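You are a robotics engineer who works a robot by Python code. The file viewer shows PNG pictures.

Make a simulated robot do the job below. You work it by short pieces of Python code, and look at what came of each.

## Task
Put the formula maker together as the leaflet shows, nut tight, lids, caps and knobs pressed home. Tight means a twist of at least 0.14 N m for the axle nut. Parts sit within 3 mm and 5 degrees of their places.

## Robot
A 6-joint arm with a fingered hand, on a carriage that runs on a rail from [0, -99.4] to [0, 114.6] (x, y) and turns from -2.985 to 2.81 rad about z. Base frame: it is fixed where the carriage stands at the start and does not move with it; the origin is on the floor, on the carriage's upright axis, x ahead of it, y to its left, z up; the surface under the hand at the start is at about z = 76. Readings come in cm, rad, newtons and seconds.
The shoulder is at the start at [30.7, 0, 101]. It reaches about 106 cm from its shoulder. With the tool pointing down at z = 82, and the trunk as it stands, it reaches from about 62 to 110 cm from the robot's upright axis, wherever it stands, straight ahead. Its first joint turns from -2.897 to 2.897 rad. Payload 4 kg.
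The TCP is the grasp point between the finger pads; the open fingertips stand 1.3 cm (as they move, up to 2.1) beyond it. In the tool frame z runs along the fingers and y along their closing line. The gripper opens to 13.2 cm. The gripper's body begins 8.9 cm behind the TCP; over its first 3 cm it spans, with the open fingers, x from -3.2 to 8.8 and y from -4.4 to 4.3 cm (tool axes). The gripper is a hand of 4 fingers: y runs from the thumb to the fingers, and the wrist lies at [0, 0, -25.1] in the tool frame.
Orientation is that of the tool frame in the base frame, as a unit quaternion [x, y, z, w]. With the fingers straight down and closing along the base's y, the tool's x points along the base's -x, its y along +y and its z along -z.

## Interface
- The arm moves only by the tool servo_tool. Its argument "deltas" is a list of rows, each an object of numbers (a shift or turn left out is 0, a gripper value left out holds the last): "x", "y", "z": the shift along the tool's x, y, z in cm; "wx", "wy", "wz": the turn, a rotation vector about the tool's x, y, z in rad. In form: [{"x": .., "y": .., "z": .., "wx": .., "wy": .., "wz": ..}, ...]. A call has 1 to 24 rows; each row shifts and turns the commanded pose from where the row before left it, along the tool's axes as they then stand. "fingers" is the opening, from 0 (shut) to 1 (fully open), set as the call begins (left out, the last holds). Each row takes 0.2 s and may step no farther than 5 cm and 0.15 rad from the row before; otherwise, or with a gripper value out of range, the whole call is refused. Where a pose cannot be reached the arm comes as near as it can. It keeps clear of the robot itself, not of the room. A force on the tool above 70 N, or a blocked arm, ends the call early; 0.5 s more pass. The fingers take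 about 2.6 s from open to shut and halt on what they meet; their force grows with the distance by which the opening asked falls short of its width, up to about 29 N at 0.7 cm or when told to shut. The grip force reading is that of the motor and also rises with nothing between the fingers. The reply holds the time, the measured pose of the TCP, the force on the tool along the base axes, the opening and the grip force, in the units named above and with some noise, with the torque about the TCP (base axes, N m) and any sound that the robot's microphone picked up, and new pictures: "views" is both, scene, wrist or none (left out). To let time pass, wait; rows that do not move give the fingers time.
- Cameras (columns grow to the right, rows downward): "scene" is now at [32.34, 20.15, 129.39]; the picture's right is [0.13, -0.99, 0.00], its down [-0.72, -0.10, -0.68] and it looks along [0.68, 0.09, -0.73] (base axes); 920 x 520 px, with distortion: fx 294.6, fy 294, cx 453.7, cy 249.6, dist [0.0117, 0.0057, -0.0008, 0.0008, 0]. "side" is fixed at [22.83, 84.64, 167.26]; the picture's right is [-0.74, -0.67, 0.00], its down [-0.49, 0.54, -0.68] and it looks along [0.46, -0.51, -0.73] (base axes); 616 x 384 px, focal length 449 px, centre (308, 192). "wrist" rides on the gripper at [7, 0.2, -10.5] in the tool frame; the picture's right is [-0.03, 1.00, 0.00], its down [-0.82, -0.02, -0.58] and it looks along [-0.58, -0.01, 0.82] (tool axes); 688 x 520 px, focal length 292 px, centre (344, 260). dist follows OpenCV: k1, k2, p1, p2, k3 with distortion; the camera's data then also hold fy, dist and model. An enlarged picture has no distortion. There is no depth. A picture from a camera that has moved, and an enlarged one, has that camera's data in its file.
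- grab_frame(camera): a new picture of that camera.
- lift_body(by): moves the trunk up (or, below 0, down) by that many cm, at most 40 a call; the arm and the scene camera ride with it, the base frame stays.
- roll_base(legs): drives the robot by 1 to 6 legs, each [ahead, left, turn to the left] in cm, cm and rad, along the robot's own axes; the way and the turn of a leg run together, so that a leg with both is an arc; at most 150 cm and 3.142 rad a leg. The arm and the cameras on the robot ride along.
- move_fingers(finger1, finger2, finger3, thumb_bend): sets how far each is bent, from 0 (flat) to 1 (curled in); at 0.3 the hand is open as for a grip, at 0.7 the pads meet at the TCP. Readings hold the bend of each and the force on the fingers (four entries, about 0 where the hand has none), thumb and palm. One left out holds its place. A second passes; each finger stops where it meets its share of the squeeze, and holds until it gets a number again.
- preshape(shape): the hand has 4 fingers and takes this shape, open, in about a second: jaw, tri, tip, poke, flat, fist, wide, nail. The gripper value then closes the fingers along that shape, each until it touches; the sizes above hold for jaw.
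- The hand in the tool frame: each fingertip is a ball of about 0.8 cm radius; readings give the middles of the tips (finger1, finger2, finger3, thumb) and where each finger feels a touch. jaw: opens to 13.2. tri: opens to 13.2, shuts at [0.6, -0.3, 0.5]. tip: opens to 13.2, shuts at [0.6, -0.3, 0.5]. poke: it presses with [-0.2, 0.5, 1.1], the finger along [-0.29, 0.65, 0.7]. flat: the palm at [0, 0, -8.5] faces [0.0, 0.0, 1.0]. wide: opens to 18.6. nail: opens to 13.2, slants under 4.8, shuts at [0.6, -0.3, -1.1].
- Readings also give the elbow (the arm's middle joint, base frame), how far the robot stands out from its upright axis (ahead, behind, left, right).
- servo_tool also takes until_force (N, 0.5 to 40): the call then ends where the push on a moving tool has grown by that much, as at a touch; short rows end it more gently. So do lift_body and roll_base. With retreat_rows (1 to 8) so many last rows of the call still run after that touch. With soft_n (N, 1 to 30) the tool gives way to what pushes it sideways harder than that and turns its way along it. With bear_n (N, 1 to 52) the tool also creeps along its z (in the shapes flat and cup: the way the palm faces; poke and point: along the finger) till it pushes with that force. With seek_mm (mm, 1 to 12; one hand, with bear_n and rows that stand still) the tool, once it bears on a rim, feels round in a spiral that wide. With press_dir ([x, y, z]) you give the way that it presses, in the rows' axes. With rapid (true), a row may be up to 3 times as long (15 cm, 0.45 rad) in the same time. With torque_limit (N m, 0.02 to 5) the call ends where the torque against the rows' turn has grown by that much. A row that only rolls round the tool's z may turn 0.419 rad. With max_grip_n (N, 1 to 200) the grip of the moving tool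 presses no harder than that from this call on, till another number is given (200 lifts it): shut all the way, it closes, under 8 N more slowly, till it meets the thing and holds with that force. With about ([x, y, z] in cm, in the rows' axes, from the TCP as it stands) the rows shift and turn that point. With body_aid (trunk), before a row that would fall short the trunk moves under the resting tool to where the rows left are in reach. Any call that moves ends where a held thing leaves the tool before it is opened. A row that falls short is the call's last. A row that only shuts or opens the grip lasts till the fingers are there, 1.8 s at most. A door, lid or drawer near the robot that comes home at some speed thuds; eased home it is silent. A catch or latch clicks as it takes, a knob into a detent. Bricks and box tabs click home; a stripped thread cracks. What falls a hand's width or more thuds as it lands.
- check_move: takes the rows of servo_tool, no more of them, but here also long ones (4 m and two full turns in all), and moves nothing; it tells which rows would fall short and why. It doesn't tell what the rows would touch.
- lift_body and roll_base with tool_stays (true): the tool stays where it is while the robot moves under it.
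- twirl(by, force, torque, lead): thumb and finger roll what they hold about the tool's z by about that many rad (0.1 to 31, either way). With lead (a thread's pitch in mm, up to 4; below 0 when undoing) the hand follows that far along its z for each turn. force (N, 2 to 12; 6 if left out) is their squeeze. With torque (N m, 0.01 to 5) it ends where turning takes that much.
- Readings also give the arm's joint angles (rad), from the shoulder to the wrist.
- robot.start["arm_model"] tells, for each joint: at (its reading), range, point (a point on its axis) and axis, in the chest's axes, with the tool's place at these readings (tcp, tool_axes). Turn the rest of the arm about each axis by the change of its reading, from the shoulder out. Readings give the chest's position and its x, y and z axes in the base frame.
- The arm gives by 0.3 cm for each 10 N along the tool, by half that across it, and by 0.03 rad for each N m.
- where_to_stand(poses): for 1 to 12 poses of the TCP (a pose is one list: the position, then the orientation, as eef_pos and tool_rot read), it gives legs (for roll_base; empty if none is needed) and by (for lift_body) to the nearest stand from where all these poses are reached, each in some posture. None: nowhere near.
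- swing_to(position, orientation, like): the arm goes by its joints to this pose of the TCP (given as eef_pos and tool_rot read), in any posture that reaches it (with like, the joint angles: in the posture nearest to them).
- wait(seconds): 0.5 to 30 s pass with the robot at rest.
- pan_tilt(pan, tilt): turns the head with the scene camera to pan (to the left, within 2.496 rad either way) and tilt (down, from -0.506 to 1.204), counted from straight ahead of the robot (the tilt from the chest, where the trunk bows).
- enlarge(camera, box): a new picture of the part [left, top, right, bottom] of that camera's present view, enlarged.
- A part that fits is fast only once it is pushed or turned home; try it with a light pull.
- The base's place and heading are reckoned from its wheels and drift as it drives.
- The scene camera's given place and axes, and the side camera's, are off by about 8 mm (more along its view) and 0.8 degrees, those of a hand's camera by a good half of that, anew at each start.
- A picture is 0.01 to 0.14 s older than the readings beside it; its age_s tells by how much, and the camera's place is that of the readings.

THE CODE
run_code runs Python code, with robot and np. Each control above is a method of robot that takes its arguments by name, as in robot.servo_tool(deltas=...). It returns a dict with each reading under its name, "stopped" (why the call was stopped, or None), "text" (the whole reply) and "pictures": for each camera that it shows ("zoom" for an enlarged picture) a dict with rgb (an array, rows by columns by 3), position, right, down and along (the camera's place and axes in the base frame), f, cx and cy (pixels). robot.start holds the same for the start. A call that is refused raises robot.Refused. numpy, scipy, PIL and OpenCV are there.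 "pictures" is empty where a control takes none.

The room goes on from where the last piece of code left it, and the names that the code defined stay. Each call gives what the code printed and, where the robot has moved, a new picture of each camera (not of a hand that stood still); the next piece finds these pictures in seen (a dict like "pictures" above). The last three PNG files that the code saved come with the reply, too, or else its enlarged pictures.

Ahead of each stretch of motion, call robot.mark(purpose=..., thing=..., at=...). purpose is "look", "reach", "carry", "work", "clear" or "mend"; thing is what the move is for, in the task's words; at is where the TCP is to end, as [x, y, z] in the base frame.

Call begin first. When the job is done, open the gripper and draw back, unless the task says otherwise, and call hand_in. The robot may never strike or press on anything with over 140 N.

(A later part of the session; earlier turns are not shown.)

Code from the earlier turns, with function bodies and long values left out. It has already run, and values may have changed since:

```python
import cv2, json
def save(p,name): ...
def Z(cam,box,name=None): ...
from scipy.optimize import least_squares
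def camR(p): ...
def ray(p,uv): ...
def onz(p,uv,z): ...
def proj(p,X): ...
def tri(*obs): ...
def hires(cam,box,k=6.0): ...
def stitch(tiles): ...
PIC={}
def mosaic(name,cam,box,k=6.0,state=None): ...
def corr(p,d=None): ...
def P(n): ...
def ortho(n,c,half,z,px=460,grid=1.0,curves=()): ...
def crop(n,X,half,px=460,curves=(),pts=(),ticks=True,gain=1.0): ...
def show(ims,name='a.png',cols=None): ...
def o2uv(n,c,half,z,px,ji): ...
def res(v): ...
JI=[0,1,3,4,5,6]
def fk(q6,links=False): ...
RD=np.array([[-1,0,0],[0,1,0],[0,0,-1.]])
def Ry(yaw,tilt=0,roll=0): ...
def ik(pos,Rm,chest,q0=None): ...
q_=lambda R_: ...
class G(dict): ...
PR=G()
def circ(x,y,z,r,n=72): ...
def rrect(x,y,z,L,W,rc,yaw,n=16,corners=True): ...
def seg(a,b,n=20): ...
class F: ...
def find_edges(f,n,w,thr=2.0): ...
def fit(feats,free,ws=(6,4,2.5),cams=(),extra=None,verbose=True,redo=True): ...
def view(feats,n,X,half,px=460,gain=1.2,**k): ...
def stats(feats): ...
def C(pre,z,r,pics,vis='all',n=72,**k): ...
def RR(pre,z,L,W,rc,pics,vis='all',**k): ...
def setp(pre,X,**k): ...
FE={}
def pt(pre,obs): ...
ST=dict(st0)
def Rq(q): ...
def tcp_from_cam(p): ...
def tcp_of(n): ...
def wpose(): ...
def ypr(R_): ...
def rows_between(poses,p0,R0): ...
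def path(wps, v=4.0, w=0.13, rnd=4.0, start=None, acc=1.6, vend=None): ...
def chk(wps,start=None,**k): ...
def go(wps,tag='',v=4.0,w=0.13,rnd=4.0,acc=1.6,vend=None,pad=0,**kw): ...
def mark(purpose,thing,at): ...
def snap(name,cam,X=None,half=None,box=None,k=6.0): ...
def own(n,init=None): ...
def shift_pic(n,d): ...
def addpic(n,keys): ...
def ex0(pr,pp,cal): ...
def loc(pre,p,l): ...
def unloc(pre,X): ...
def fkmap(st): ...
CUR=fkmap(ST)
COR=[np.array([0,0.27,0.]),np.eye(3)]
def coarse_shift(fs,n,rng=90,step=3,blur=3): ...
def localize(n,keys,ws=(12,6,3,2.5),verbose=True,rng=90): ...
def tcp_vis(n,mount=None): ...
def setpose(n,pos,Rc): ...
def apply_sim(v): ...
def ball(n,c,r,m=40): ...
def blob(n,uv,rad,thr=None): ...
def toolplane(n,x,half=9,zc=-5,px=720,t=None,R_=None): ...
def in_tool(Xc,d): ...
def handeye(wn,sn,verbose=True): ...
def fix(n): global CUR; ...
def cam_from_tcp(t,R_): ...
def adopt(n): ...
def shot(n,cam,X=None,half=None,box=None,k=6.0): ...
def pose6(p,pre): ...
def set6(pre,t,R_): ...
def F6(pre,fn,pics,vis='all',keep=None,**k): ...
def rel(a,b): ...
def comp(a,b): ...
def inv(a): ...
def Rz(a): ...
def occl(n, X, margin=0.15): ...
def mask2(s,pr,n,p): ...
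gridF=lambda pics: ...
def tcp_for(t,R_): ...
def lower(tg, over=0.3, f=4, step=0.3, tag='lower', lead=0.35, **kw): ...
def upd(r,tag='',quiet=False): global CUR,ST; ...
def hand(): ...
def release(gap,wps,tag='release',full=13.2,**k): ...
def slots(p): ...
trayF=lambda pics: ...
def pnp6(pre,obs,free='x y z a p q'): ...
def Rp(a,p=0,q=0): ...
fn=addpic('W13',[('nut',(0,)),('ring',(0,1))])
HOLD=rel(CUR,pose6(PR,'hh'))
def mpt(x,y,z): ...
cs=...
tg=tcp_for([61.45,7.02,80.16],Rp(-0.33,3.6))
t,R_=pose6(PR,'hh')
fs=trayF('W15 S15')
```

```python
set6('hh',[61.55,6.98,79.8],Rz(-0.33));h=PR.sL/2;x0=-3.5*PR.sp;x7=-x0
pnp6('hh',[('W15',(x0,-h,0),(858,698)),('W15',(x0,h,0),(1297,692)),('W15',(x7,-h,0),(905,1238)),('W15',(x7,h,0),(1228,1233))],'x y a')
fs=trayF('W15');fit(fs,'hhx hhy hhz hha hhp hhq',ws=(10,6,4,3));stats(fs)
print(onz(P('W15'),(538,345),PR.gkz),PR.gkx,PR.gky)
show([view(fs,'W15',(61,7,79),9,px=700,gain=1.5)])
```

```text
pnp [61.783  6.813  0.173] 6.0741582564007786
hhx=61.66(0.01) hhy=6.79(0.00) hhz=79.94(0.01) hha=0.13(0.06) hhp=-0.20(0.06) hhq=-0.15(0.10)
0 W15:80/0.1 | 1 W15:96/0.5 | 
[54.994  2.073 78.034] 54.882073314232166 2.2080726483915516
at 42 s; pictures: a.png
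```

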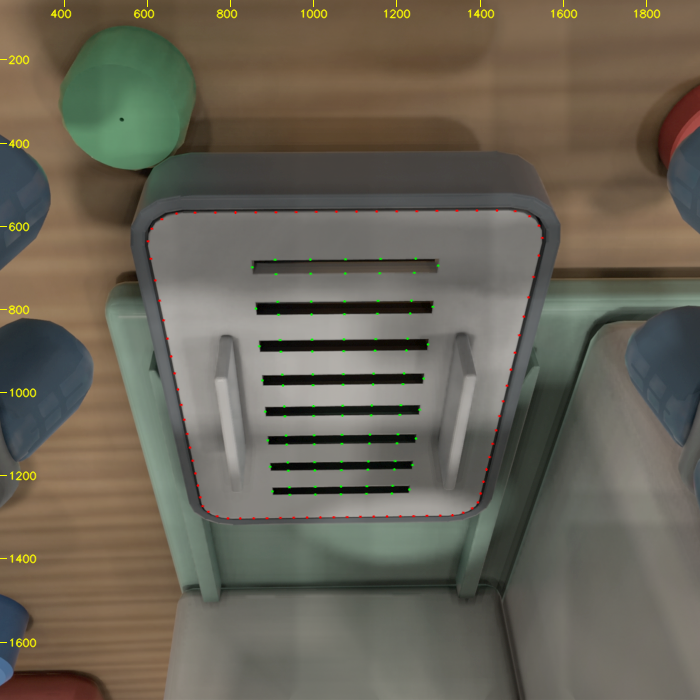

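```python
COR[0]=COR[0]+[-0.08,0.12,-0.04];upd(dict(ST),'x',True)
def tip_pose(X,R_,L=(-1.8,0,0.5)): return np.array(X,float)-R_@np.array(L),R_
s0=tip_pose([54.1,6.98,79.1],Ry(-0.3,-7))
wp=[(s0[0]+[0,0,2.9],s0[1]),s0];chk(wp,v=0.7,acc=0.5,rnd=1.2)
mark('reach','drip tray',s0[0])
go(wp,'front',v=0.7,acc=0.5,rnd=1.2,fingers=0.3/13.2);hand()
s1=tip_pose([61.0,6.98,79.1],Ry(-0.3,-15));s2=tip_pose([62.9,6.98,79.1],Ry(-0.3,-16))
poses=[tip_pose([x,6.98,79.1],Ry(-0.3,np.interp(x,[54.1,60.5],[-7,-16]))) for x in np.r_[np.arange(54.6,61.6,0.5),np.arange(61.75,63.0,0.2)]]
txt=robot.check_move(deltas=rows_between(poses,*CUR))['text'];print(len(poses),txt)
if 'every row is in reach' in txt:
    mark('work','drip tray',s2[0])
    upd(robot.servo_tool(deltas=rows_between(poses,*CUR),until_force=3.5),'push');hand();print(CUR[0]+CUR[1]@[-1.8,0,0.5])
    shot('W16','wrist',box=[170,200,520,470])
    show([crop('W16',(69,7,79),9,px=700,gain=1.7)])
```

```text
rows 11 min joint margin 0.09 at 10 q_end [ 0.754 -0.292  2.475  0.109  0.872 -2.386]
every row is in reach
fingertips at the last pose, as now bent (base frame): [[50.4, 13.2, 78.6], [54.0, 13.3, 79.1], [53.9, 1.8, 79.1], [50.4, 1.9, 78.6]]
[front] t=44.8 tcp=[52.15  7.12 79.36] ypr=[ 0.  -6.7  0.2] rd=[ 0.   -0.25  0.03] F=[-0.2, -0.6, 0.0] T=[0.02, 0.0, -0.01] gap=3.50 grip=0.1 stop=None 
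   tips [[1.83, 3.09, 0.53], [-1.86, 2.56, 0.57], [-1.78, -1.47, 0.49], [1.74, -2.58, 0.52]] bend [0.56, 0.59, 0.66, 0.59] ff [0.0, 0.0, 0.0, 0.1, 0.0, 0.0] 
21 every row is in reach
fingertips at the last pose, as now bent (base frame): [[59.5, 9.1, 78.1], [62.9, 8.7, 79.1], [62.9, 5.7, 79.1], [59.4, 4.7, 78.1]]
[push] t=50.0 tcp=[60.39  6.83 78.98] ypr=[ -0.5 -16.    0.1] rd=[ 0.05 -0.1   0.05] F=[-1.8, 0.0, 0.2] T=[-0.03, -0.05, -0.03] gap=0.28 grip=0.1 stop=stopped in row 20: the force on the tool changed by as much as was asked; the commanded pose now lies on the row's line, as far along as the tool got 
   tips [[1.79, 0.89, 0.47], [-1.76, 0.95, 0.47], [-1.8, -0.97, 0.52], [1.82, -0.96, 0.49]] bend [0.69, 0.69, 0.69, 0.69] ff [0.0, 1.2, 0.8, 0.0, 0.1, 0.0] [None, [-2.53, 0.96, 0.85], [-2.51, -0.97, 0.72], None]
[62.256  6.81  78.997]
at 50 s; pictures: scene, wrist, side, a.png
```

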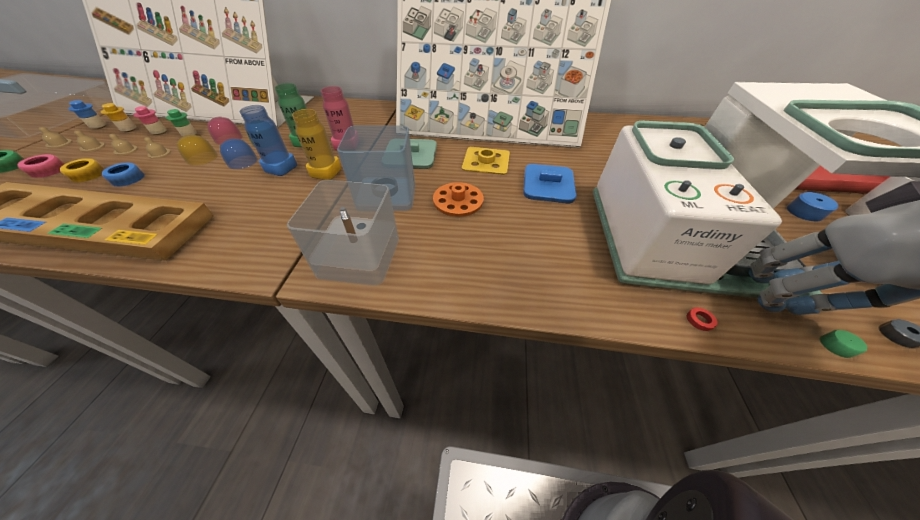

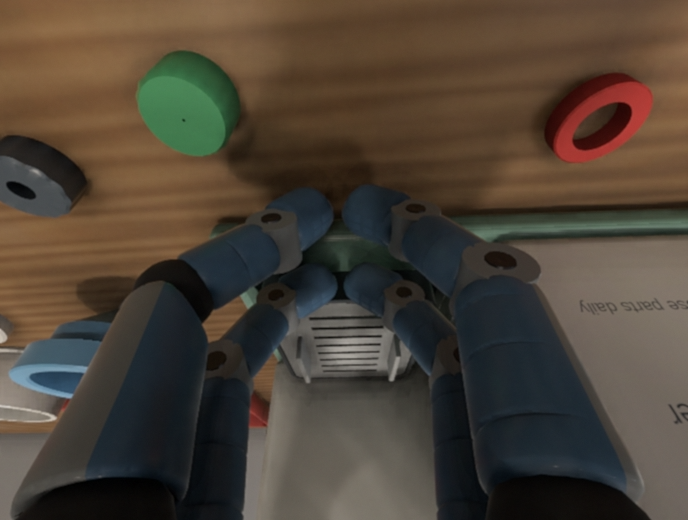

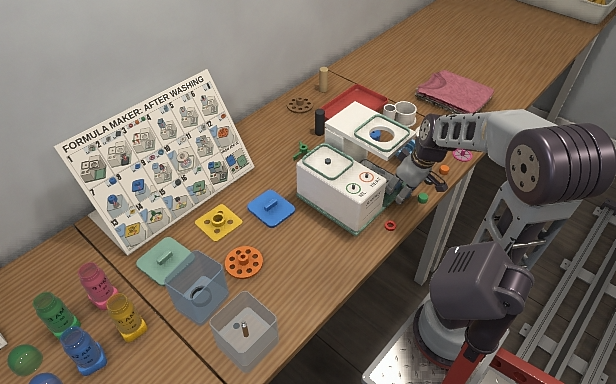

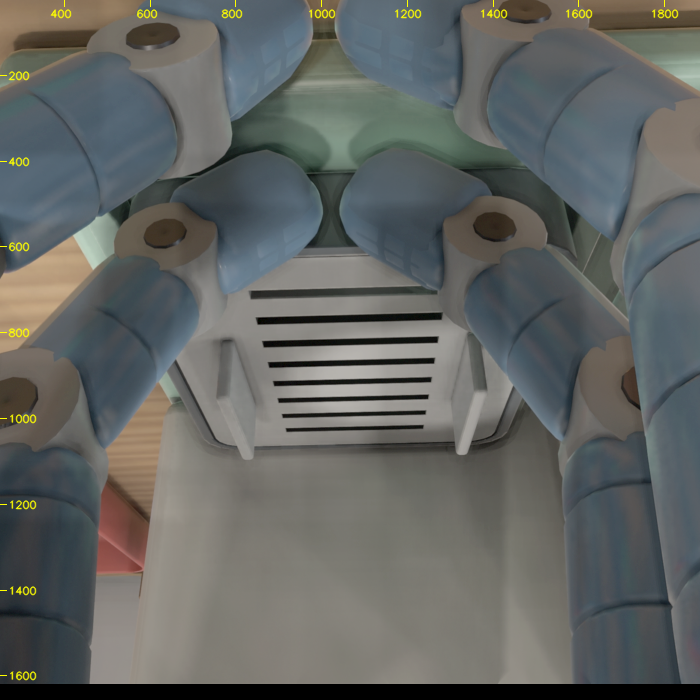

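```python
shot('L1','scene',box=[398,0,595,148]);PIC['L1']['occ']=False
print(PIC['L1']['rgb'].shape)
show([crop('L1',(500,130),110,px=760,gain=1.2),crop('L1',(835,700),110,px=760,gain=1.2)])
```

```text
(882, 1185, 3)
at 50 s; pictures: a.png
```

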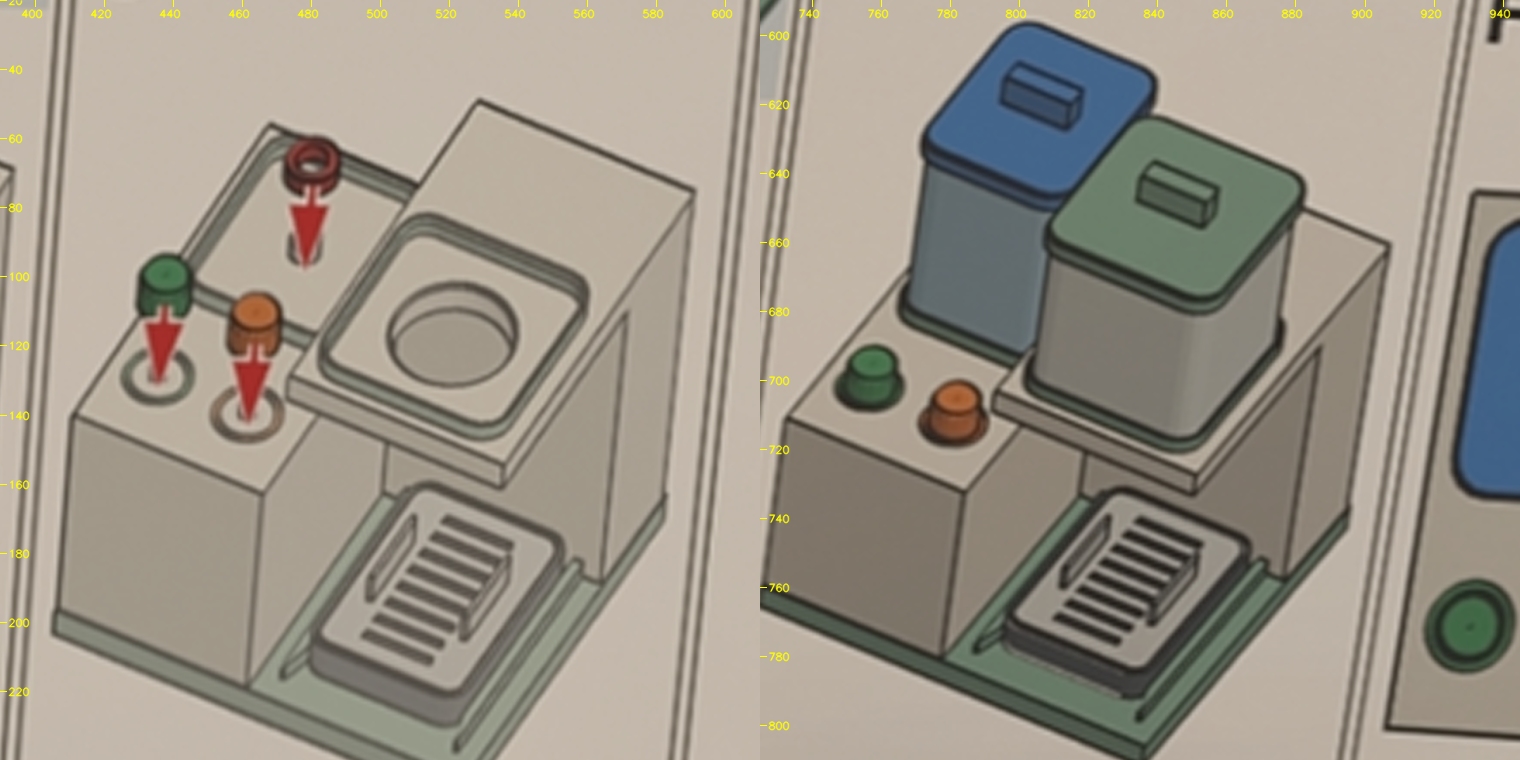

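```python
D=[((61.45,13.1,95.4),(288,376)),((61.4,0.85,95.4),(504,463)),((80.75,0.75,95.4),(694,191)),((80.8,13.0,95.4),(479,100)),((60.4,24.4,89.46),(73,414)),((60.35,13.75,89.46),(263,493)),((60.35,13.75,78.05),(247,686)),((75.0,0.8,78.05),(601,582)),((64.54,21.8,89.46),(158,376)),((64.53,16.59,89.46),(247,413)),((67.75,6.97,95.4),(452,334)),((61.75,12.2,78.05),(283,679)),((61.75,1.7,78.05),(457,750))]
Xd=np.array([a for a,b in D])-[68,10,86];Ud=np.array([b for a,b in D],float)
def pj(v,X): return (np.c_[X,np.ones(len(X))]@v[:8].reshape(4,2))/(1+X@v[8:11]*1e-3)[:,None]
s=least_squares(lambda v:np.r_[(pj(v,Xd)-Ud).ravel(),v[8:]*0.3],np.r_[np.linalg.lstsq(np.c_[Xd,np.ones(len(Xd))],Ud,rcond=None)[0].ravel(),0,0,0]);print(np.round(s.fun,1))
for uv in ((438,590.5),(398.5,647.5),(478,533)):
    q=least_squares(lambda a:pj(s.x,np.array([[a[0],a[1],79.8]])-[68,10,86]).ravel()-uv,[68,7]);print(q.x)
set6('hh',[69.0,6.9,79.85],Rz(-0.33));fs=trayF('W16');fit(fs,'hhx hhy hhz hha',ws=(16,8,4,3));stats(fs)
show([view(fs,'W16',(69,7,79),8,px=500,gain=1.7)])
```

```text
[ 0.7 -0.2 -3.   1.4  0.4  1.3 -1.5 -1.   1.4  1.1 -3.8 -1.5 -2.2  0.3 -1.   0.2 -0.4  0.4  1.6  1.   4.1 -2.   0.7 -0.4  3.  -0.5 -0.4 -0.2 -0.6]
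[68.851  7.104]
[64.555  7.073]
[73.138  7.128]
hhx=69.76(0.05) hhy=6.88(0.02) hhz=79.54(0.02) hha=0.17(0.33)
0 W16:20/0.4 | 1 W16:12/0.3 |
at 50 s; pictures: a.png
```

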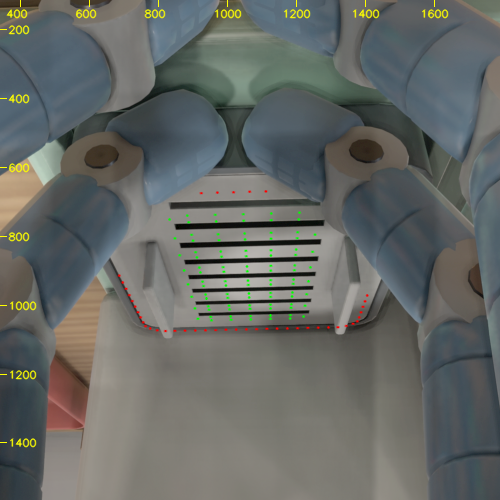

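```python
a=np.array([PR.gkx+0.6,PR.gky+0.3,83.0])
mark('clear','drip tray',CUR[0]+[-3,0,1.5])
mark('reach','green knob',a)
go([(CUR[0]+[-3.2,-0.2,1.2],Ry(0,-11)),(a,Ry(0))],'over knob',v=2.5,rnd=1.5)
upd(robot.preshape(shape='tip'),'tip');hand()
shot('W17','wrist',box=[0,90,688,520]);shot('D17','side',box=[370,130,470,230])
show([crop('W17',(2064,1290),2064,px=1000,gain=1.5)[180:820],cv2.resize(crop('D17',CUR[0]+[0,0,5],12,px=640,gain=1.5),(640,640))])
```

```text
[over knob] t=51.4 tcp=[55.37  2.57 82.99] ypr=[-0.   0.1  0.2] rd=[ 0.06 -0.19  0.05] F=[-0.7, 0.1, 0.1] T=[0.01, 0.01, -0.01] gap=0.30 grip=0.0 stop=None 
[tip] t=52.3 tcp=[55.41  2.53 82.99] ypr=[-0.1  0.   0.1] rd=[ 0.04 -0.12  0.01] F=[-0.2, 0.1, 1.6] T=[-0.01, 0.01, 0.0] gap=12.31 grip=0.0 stop=None 
   tips [[1.78, 7.17, 0.54], [-1.75, 7.25, 0.62], [-1.8, -7.18, 0.53], [1.89, -7.22, 0.66]] bend [0.31, 0.31, 0.31, 0.33] ff [0.0, 0.0, 0.0, 0.1, 0.0, 0.0]
at 52 s; pictures: scene, wrist, side, a.png
```

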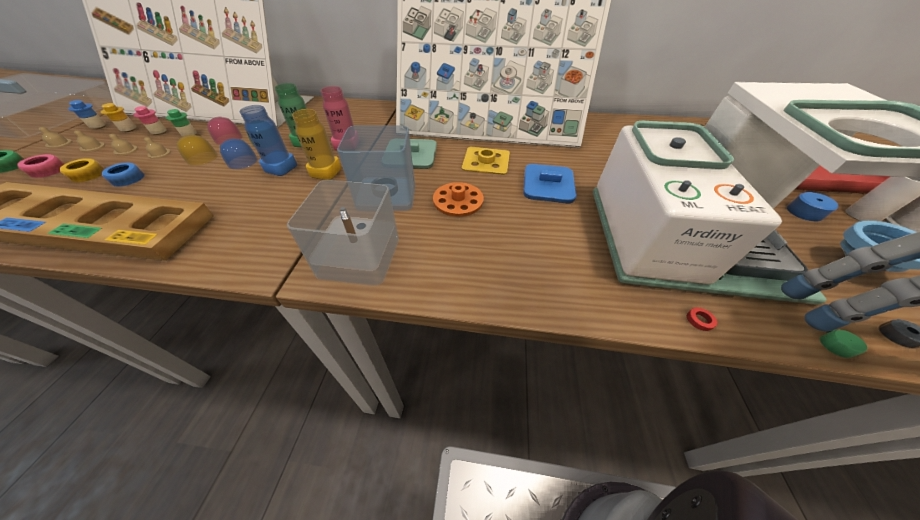

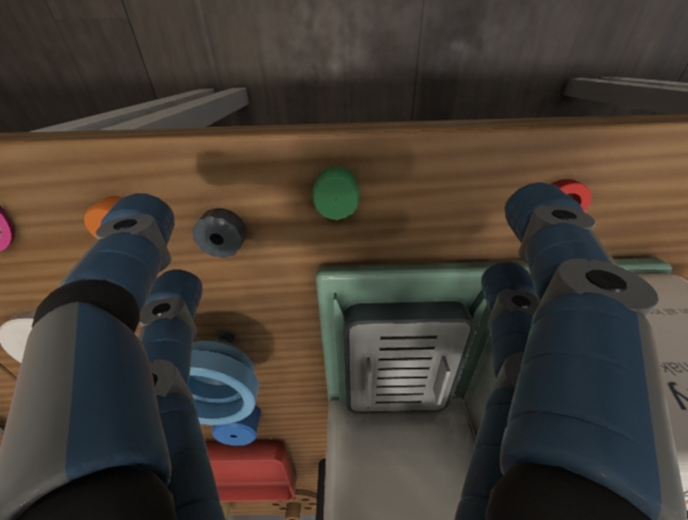

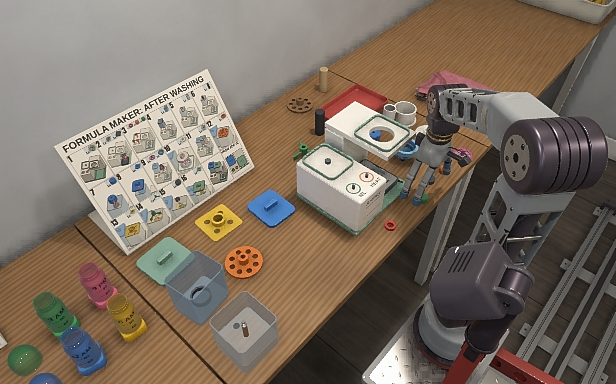

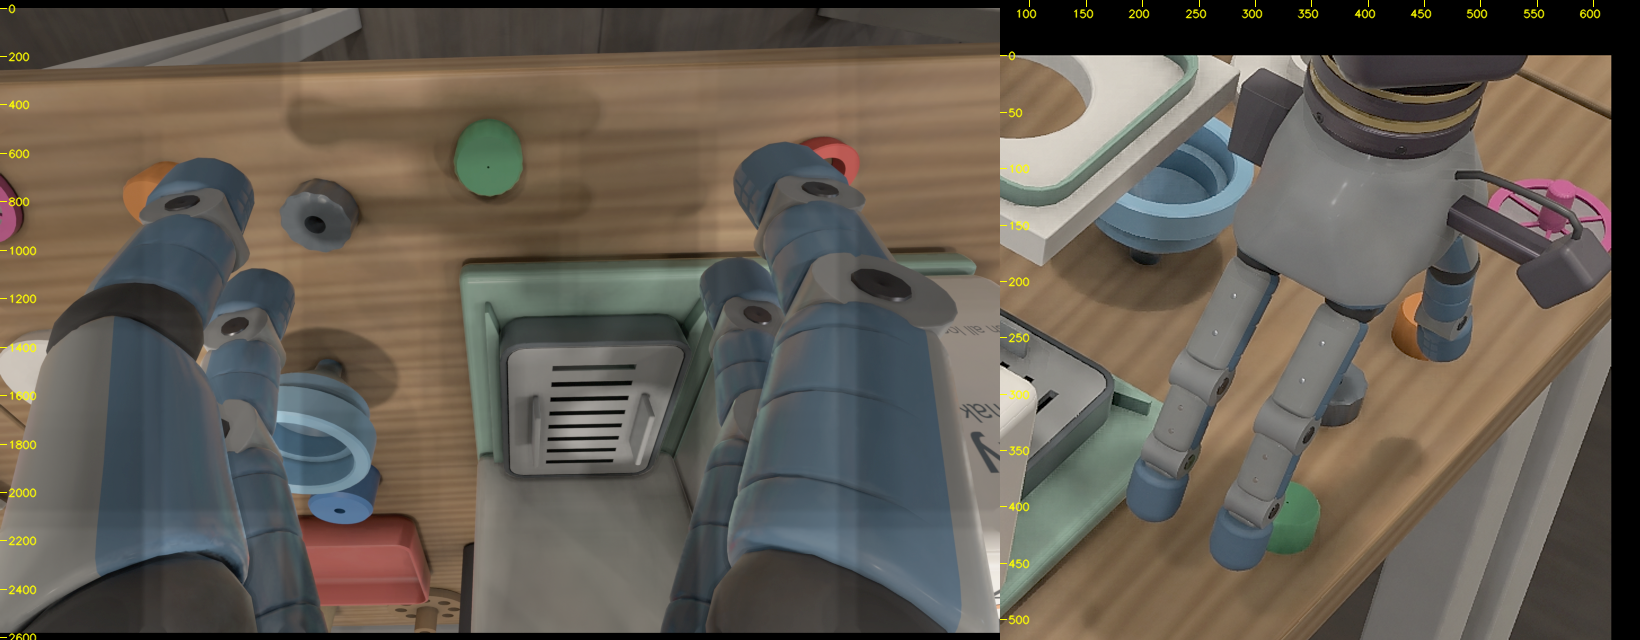

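```python
set6('hh',[69.0,6.95,79.85],Rz(-0.33));fs=trayF('W17');fn=addpic('W17',[('nut',(0,)),('cap',(0,))])
fit(fn,[],ws=(25,12,5,3),cams=('W17',),extra=lambda pr,pp,cal:(proj(pp['W17'],[PR.gkx,PR.gky,PR.gkz])-blob('W17',(2013,658),12,8)[0])*0.5);stats(fn);fix('W17')
fit(fs,'hhx hhy hhz hha hhp hhq',ws=(16,8,4,3));stats(fs)
go([(CUR[0]+[0,0,-2.0],None)],'narrow',v=0.3,acc=0.3,fingers=3.9/13.2);hand()
shot('W18','wrist',box=[130,90,560,400]);shot('D18','side',box=[380,150,460,220])
show([view(fs,'W17',(69,7,79),8,px=500,gain=1.7),crop('W18',CUR[0],8,px=500,gain=1.5),crop('D18',CUR[0]+[0,0,3],8,px=500,gain=1.5)])
```

```text
W17 [-0.09   0.007  0.086  0.001  0.001 -0.001] [0.027 0.022 0.034 0.001 0.001 0.001]
0 W17:36/0.4 | 1 W17:36/0.2 | 
fix W17 tcp [55.461  2.445 82.917] [-0.011  0.056  0.114] cor [ 0.05   0.046 -0.099] [ 0.415  1.706 -0.7  ]
hhx=68.71(0.02) hhy=6.92(0.01) hhz=79.80(0.01) hha=0.00(0.07) hhp=0.03(0.06) hhq=-0.06(0.10)
0 W17:80/0.1 | 1 W17:96/0.5 | 
[narrow] t=54.6 tcp=[55.59  2.41 80.98] ypr=[-0.1  0.1  0.1] rd=[-0.02  0.08  0.09] F=[0.4, -0.7, 0.1] T=[0.02, 0.0, 0.01] gap=3.86 grip=0.1 stop=None 
   tips [[1.82, 2.28, 0.54], [-1.8, 2.41, 0.45], [-1.8, -2.39, 0.47], [1.81, -2.82, 0.54]] bend [0.61, 0.61, 0.61, 0.57] ff [0.0, 0.1, 0.1, 0.0, 0.0, 0.0]
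at 55 s; pictures: scene, wrist, side, a.png
```

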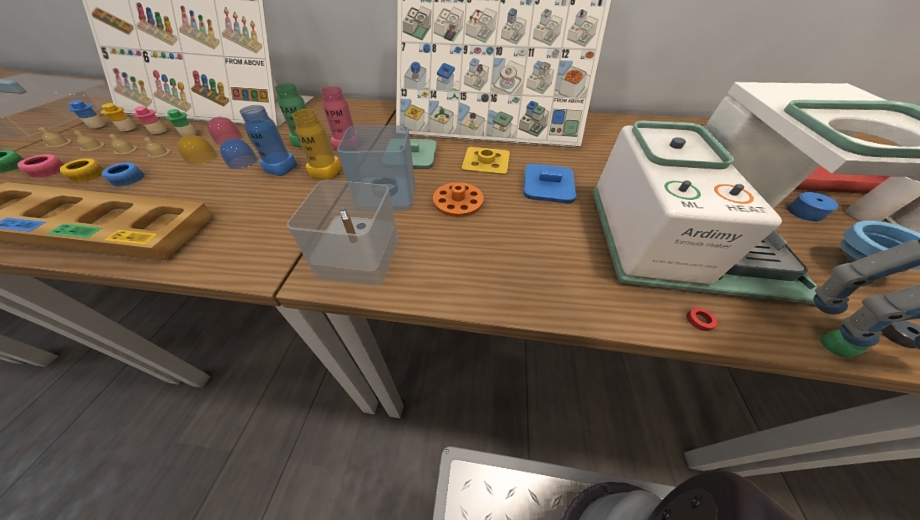

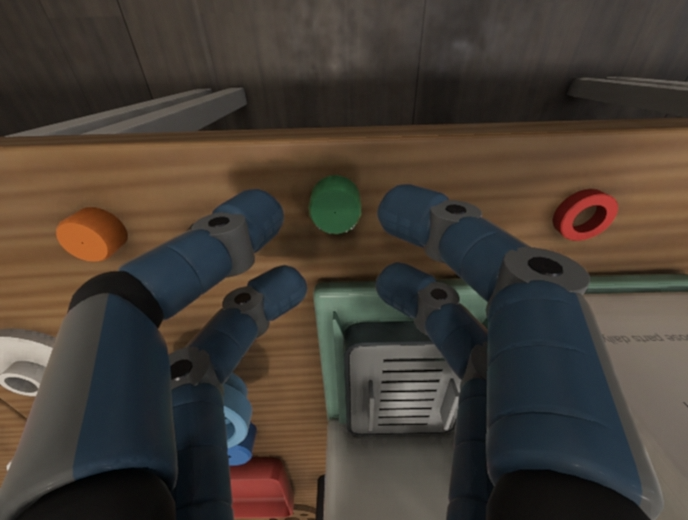

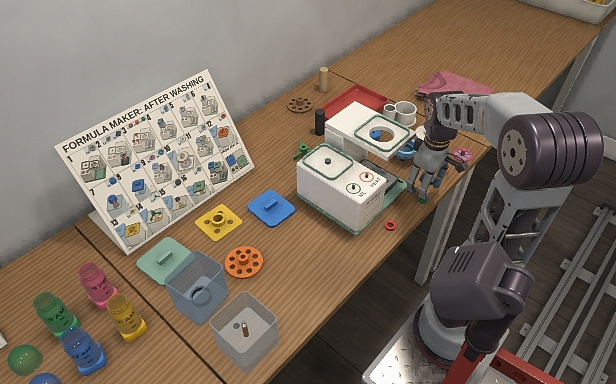

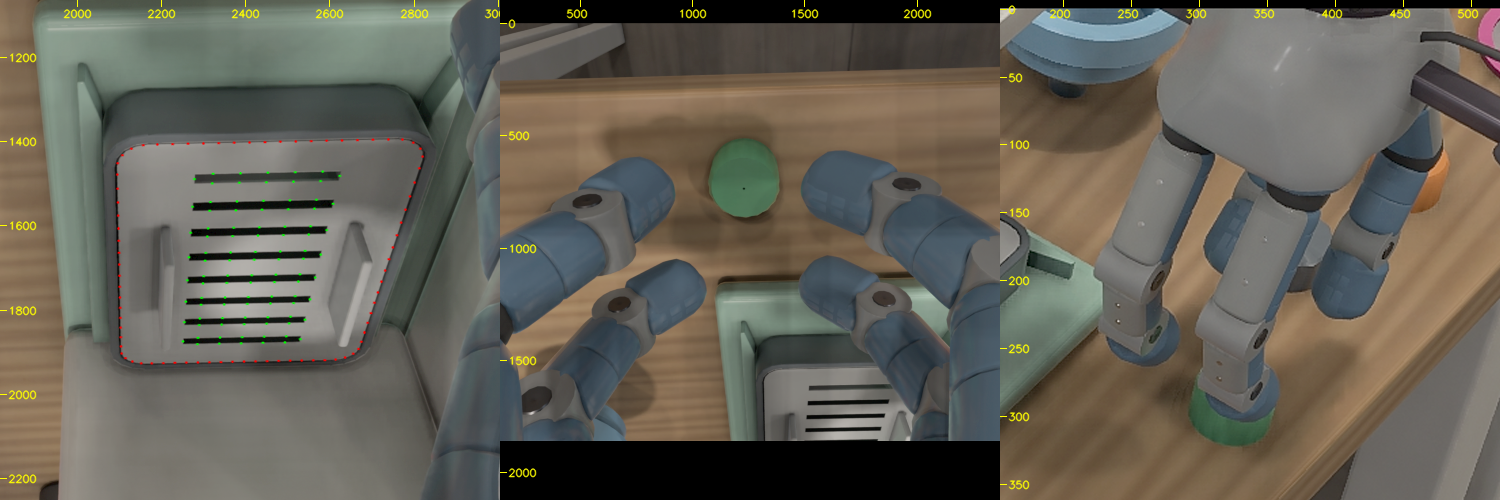

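```python
FAR=np.array([-1.8,0,0.5]);NEAR=np.array([1.8,-0.27,0.52])
def grip(gap,tag='grip',**kw):
    r=upd(robot.servo_tool(deltas=[{'x':0.0}],fingers=max(0,gap)/13.2,**kw),tag);hand();return r
def dot(n,X,rad=14,thr=8):
    uv=proj(P(n),X);im=cv2.GaussianBlur(PIC[n]['rgb'].astype(np.float32).mean(2),(0,0),1.5);bg=cv2.medianBlur(PIC[n]['rgb'],21).astype(np.float32).mean(2)
    x,y=int(uv[0]),int(uv[1]);R_=45;s=(im-bg)[y-R_:y+R_,x-R_:x+R_];i,j=np.unravel_index(s.argmin(),s.shape);return blob(n,(x-R_+j,y-R_+i),rad,thr)[0]
X=onz(P('W18'),dot('W18',[PR.gkx,PR.gky,PR.gkz]),PR.gkz);print(X,[PR.gkx,PR.gky])
g=tip_pose([X[0],X[1],PR.tz+0.95],Ry(0),FAR);print(g[0])
mark('reach','green knob',g[0])
go([(g[0]+[0,0,1.9],g[1]),g],'down',v=1.2,acc=0.7,rnd=0.6,fingers=4.4/13.2);hand()
shot('W19','wrist',box=[230,160,460,400])
print(onz(P('W19'),dot('W19',[X[0],X[1],PR.gkz]),PR.gkz),CUR[0]+CUR[1]@FAR)
show([crop('W19',X,4.5,px=600,gain=1.5)])
```

```text
[54.849  2.178 78.034] [np.float64(54.882073314232166), np.float64(2.2080726483915516)]
[53.049  2.178 77.94 ]
[down] t=56.1 tcp=[53.    2.24 77.96] ypr=[ 0.   0.  -0.3] rd=[-0.04 -0.1   0.1 ] F=[0.2, 0.2, 0.0] T=[-0.01, -0.02, -0.01] gap=4.35 grip=0.2 stop=None 
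   tips [[1.74, 3.02, 0.5], [-1.81, 3.04, 0.53], [-1.8, -2.94, 0.48], [1.79, -3.02, 0.52]] bend [0.57, 0.57, 0.57, 0.57] ff [0.1, 0.0, 0.1, 0.1, 0.0, 0.0] 
[54.848  2.229 78.034] [54.796  2.239 77.457]
at 56 s; pictures: scene, wrist, side, a.png
```

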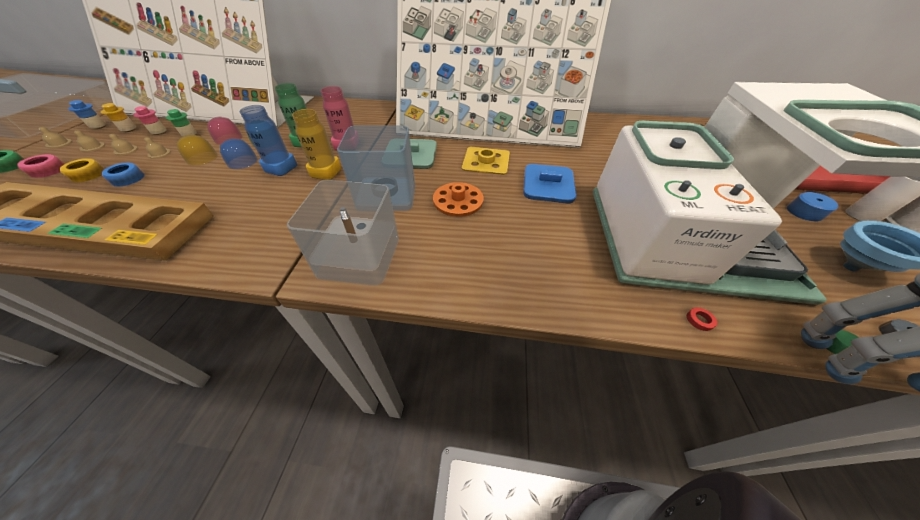

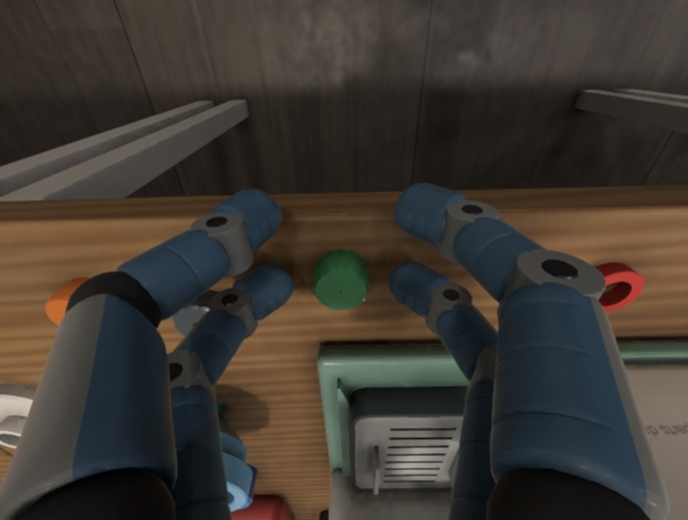

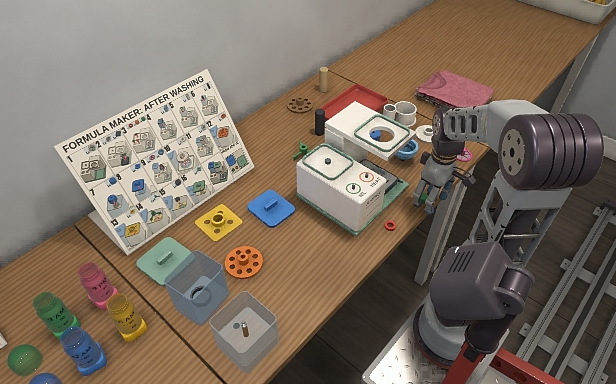

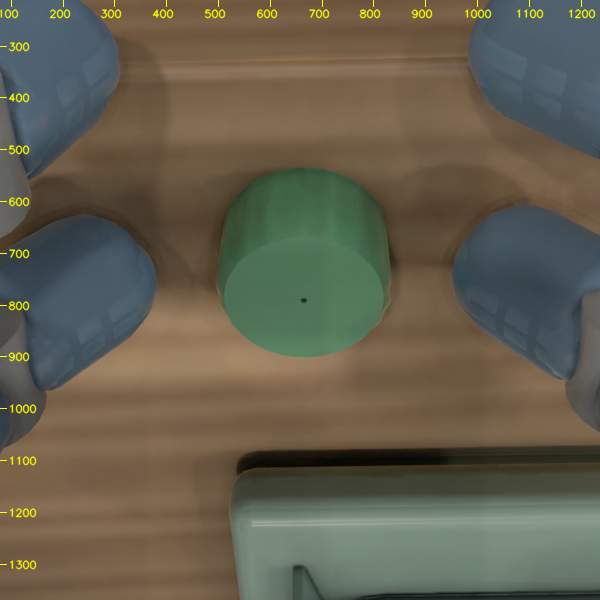

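```python
grip(1.9,max_grip_n=16)
shot('W20','wrist',box=[230,160,460,400])
print(onz(P('W20'),dot('W20',[X[0],X[1],PR.gkz]),PR.gkz),CUR[0]+CUR[1]@FAR)
show([crop('W20',X,4.5,px=500,gain=1.5)])
```

```text
[grip] t=57.5 tcp=[53.    2.24 78.02] ypr=[ 0.  -0.1 -0.3] rd=[-0.03 -0.1   0.07] F=[-0.3, -0.8, 0.0] T=[0.0, -0.02, -0.01] gap=1.86 grip=0.1 stop=None mean force: [-0.04, 0.15, 0.26]
   tips [[1.79, 0.89, 0.14], [-1.78, 1.9, 0.54], [-1.84, -1.95, 0.5], [1.72, -1.2, 0.26]] bend [0.71, 0.64, 0.63, 0.65] ff [0.0, 2.2, 2.3, 0.0, 0.1, 0.0] [None, [-1.95, 1.29, 0.44], [-1.96, -1.22, 0.43], None]
[55.02   2.236 78.034] [54.801  2.234 77.521]
at 58 s; pictures: scene, wrist, side, a.png
```

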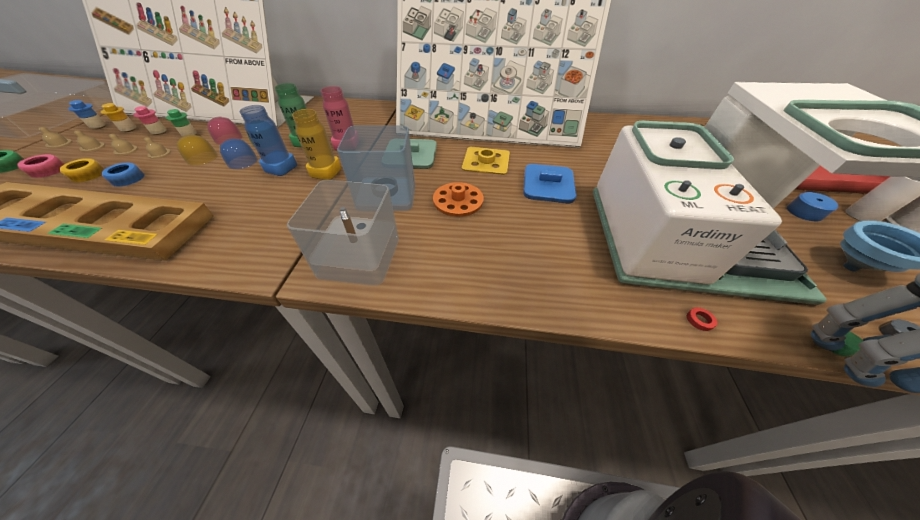

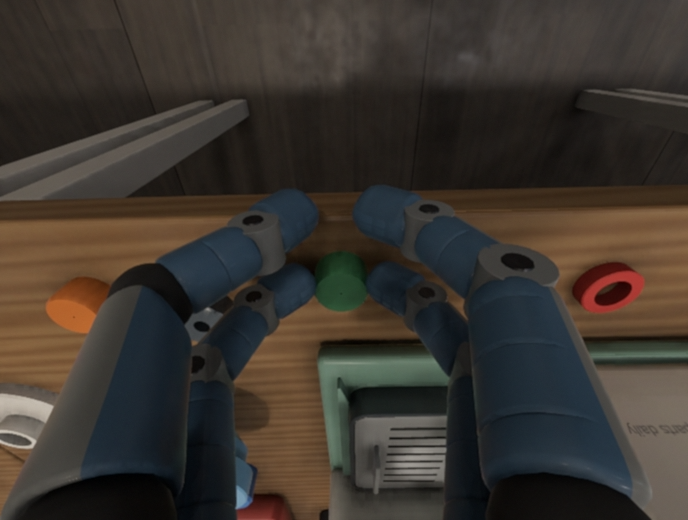

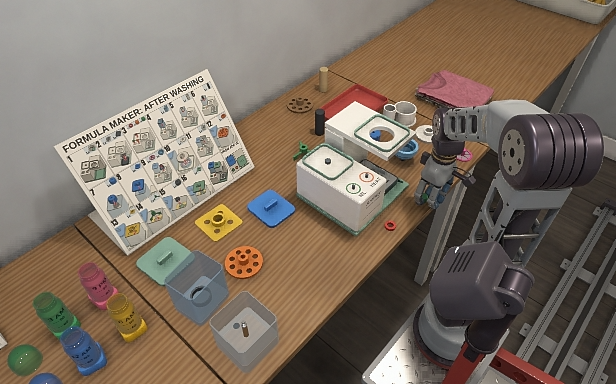

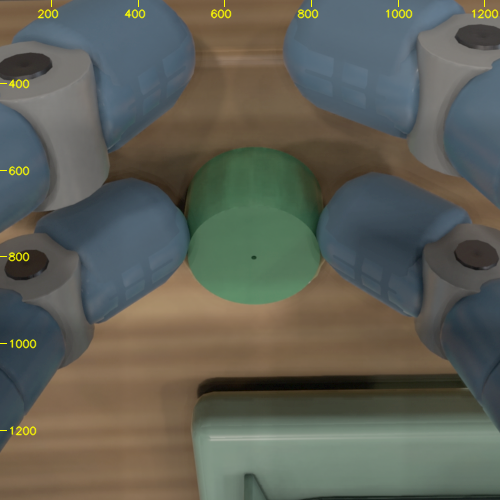

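```python
mark('carry','green knob',CUR[0]+[0,0,2])
go([(CUR[0]+[0,0,1.5],None)],'lift',v=0.6,acc=0.4);hand()
shot('W21','wrist',box=[230,160,460,400])
show([crop(n,(670,760),450,px=450,gain=1.5) for n in ('W19','W20','W21')])
```

```text
[lift] t=58.9 tcp=[52.96  2.28 79.41] ypr=[-0.1 -0.  -0.3] rd=[ 0.02 -0.03  0.09] F=[0.0, 0.0, -0.1] T=[0.0, 0.0, 0.01] gap=1.96 grip=0.2 stop=None 
   tips [[1.78, 1.72, 0.47], [-1.75, 1.98, 0.62], [-1.82, -1.86, 0.58], [1.76, -1.67, 0.52]] bend [0.64, 0.63, 0.63, 0.64] ff [0.0, 2.4, 2.2, 0.1, 0.1, 0.1] [None, [-1.94, 1.14, 0.57], [-2.05, -1.37, 0.58], None]
at 59 s; pictures: scene, wrist, side, a.png
```

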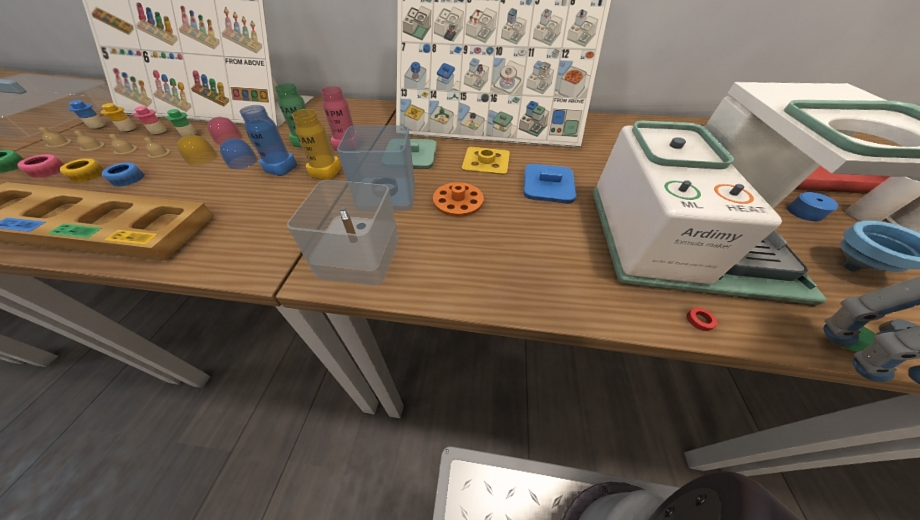

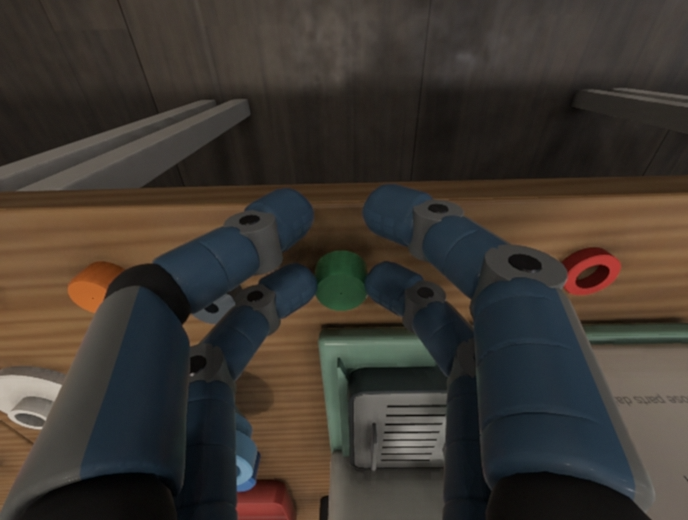

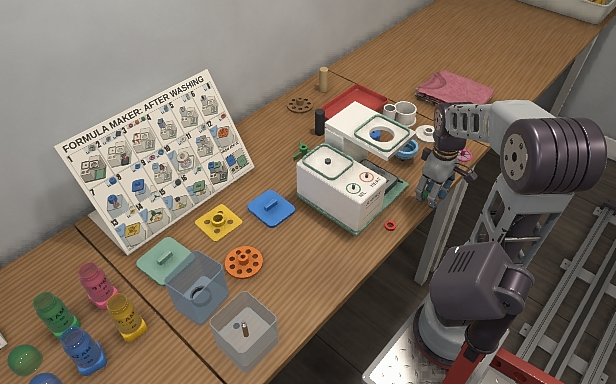

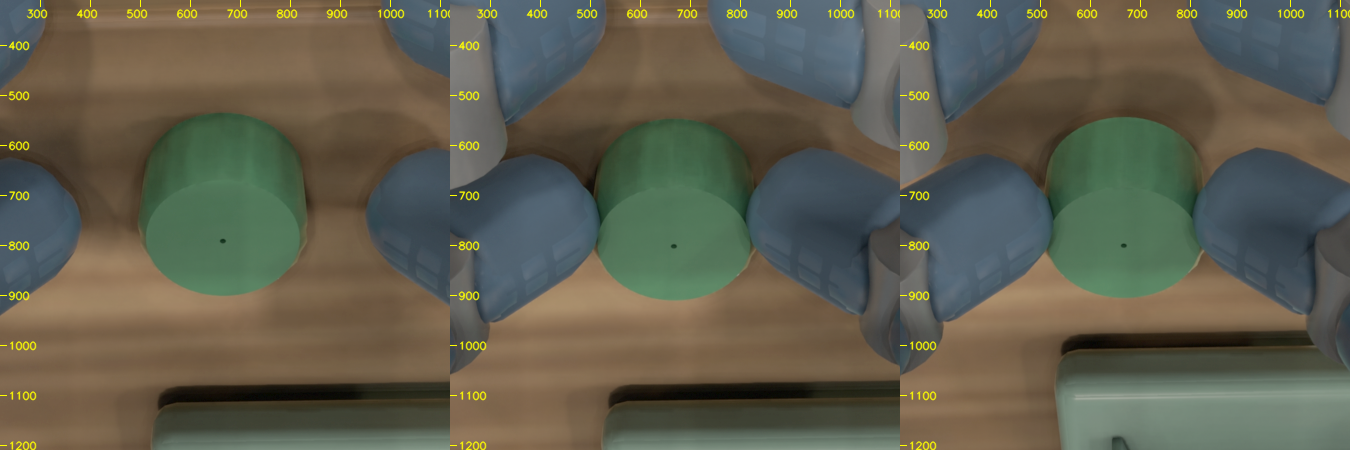

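```python
PR.update(pnz=90.6,pnr=0.39,sgz=90.3,sgr=0.79,sgx=PR.tsx,sgy=PR.tsy)
FE['pins']=[C('ML','pnz','pnr','S0 S1 S2 D0 W1','far',n=36,pol=(1,1,1)),C('ML','MLz','pnr','S0 S1 S2 D0 W1','near',n=36,pol=(1,1,1)),C('HT','pnz','pnr','S0 S1 S2 D0','far',n=36,pol=(1,1,1)),C('HT','MLz','pnr','S0 S1 S2 D0','near',n=36,pol=(1,1,1))]
fit(FE['pins'],'pnz pnr',ws=(8,4,3));stats(FE['pins'])
FE['spig']=[C('sg','sgz','sgr','S0 S1 S2 D0','far',n=36,pol=(1,1,1)),C('sg','MLz','sgr','S0 S1 S2 D0','near',n=36,pol=(1,1,1))]
fit(FE['spig'],'sgx sgy sgz sgr',ws=(8,4,3));stats(FE['spig'])
KH=1.55
t,R_=CUR;kt=onz(P('W21'),dot('W21',t+R_@[-2.0,0,-0.03]),t[2]+0.02);set6('hh',kt-[0,0,KH],np.eye(3));HOLD=rel(CUR,pose6(PR,'hh'));HOLD=(HOLD[0],RD.T);print(HOLD[0])
tg=tcp_for([PR.MLx,PR.MLy,PR.pnz+0.8],np.eye(3));print(tg[0])
wp=[(np.array([53.3,7,89.]),Ry(0)),(np.array([56.5,20,94.5]),Ry(0)),(tg[0]+[0,0,1.4],tg[1]),tg]
def safe_go(wps,tag,purpose,thing,at=None,**k):
    pk={a:k[a] for a in ('v','w','rnd','acc','vend') if a in k};poses=path(wps,**pk);q=np.array(ST['joint angles'])[JI];mm=[]
    for p,R_ in poses: q,e,m=ik(p-COR[0],R_,np.array(ST['chest position']),q);mm.append(m if e<.02 else -9)
    sub=poses if len(poses)<=24 else poses[1::2]+poses[-1:]
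    txt=robot.check_move(deltas=rows_between(sub,*CUR))['text']
    if 'every row is in reach' not in txt or min(mm)<0.02:
        print('NOT MOVED',len(poses),np.round(mm,2),txt);return None
    print('rows',len(poses),'margin %.2f'%min(mm));mark(purpose,thing,wps[-1][0] if at is None else at);return go(wps,tag,**k)
if safe_go(wp,'carry','carry','green knob',tg[0]-[0,0,1.9],v=3.5,rnd=[4,3,0.7],acc=1.3):
    hand();shot('W22','wrist',box=[180,150,520,470]);shot('S22','scene',box=[640,120,790,230])
    show([crop(n,(PR.MLx,PR.MLy-1,90.5),6,px=650,gain=1.3,curves=[f.geo(PR,n)[0] for f in FE['rings']+FE['pins']]) for n in ('W22','S22')])
```

```text
pnz=90.44(0.01) pnr=0.39(0.00)
0 S0:18/0.1 S1:18/0.3 S2:18/0.7 D0:17/0.2 W1:17/0.2 | 1 S0:17/0.0 S1:17/0.1 S2:18/0.6 D0:17/0.1 W1:17/0.1 | 2 S0:18/0.1 S1:17/0.3 S2:17/1.1 D0:17/0.4 | 3 S0:16/0.0 S1:17/0.2 S2:17/0.6 D0:17/0.1 | 
sgx=74.92(0.02) sgy=19.01(0.01) sgz=90.30(0.02) sgr=0.77(0.01)
0 S0:17/0.3 S1:17/0.2 S2:17/0.9 D0:17/0.2 | 1 S0:17/0.2 S1:17/0.1 S2:17/0.3 D0:17/0.2 | 
[-1.998  0.005  1.531]
[62.539 21.797 92.774]
rows 12 margin 0.23
[carry] t=61.8 tcp=[62.54 21.67 92.73] ypr=[-0.   0.1  0.1] rd=[-0.06 -0.03  0.14] F=[-0.4, 0.1, -0.2] T=[-0.01, -0.01, 0.0] gap=1.97 grip=0.0 stop=None 
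   tips [[1.78, 1.72, 0.47], [-1.74, 1.73, 0.47], [-1.83, -1.82, 0.59], [1.76, -1.67, 0.52]] bend [0.64, 0.64, 0.64, 0.64] ff [0.0, 4.3, 4.4, 0.0, 0.0, 0.0] [None, [-1.98, 1.16, 0.66], [-1.95, -1.33, 0.61], None]
at 62 s; pictures: scene, wrist, side, a.png
```

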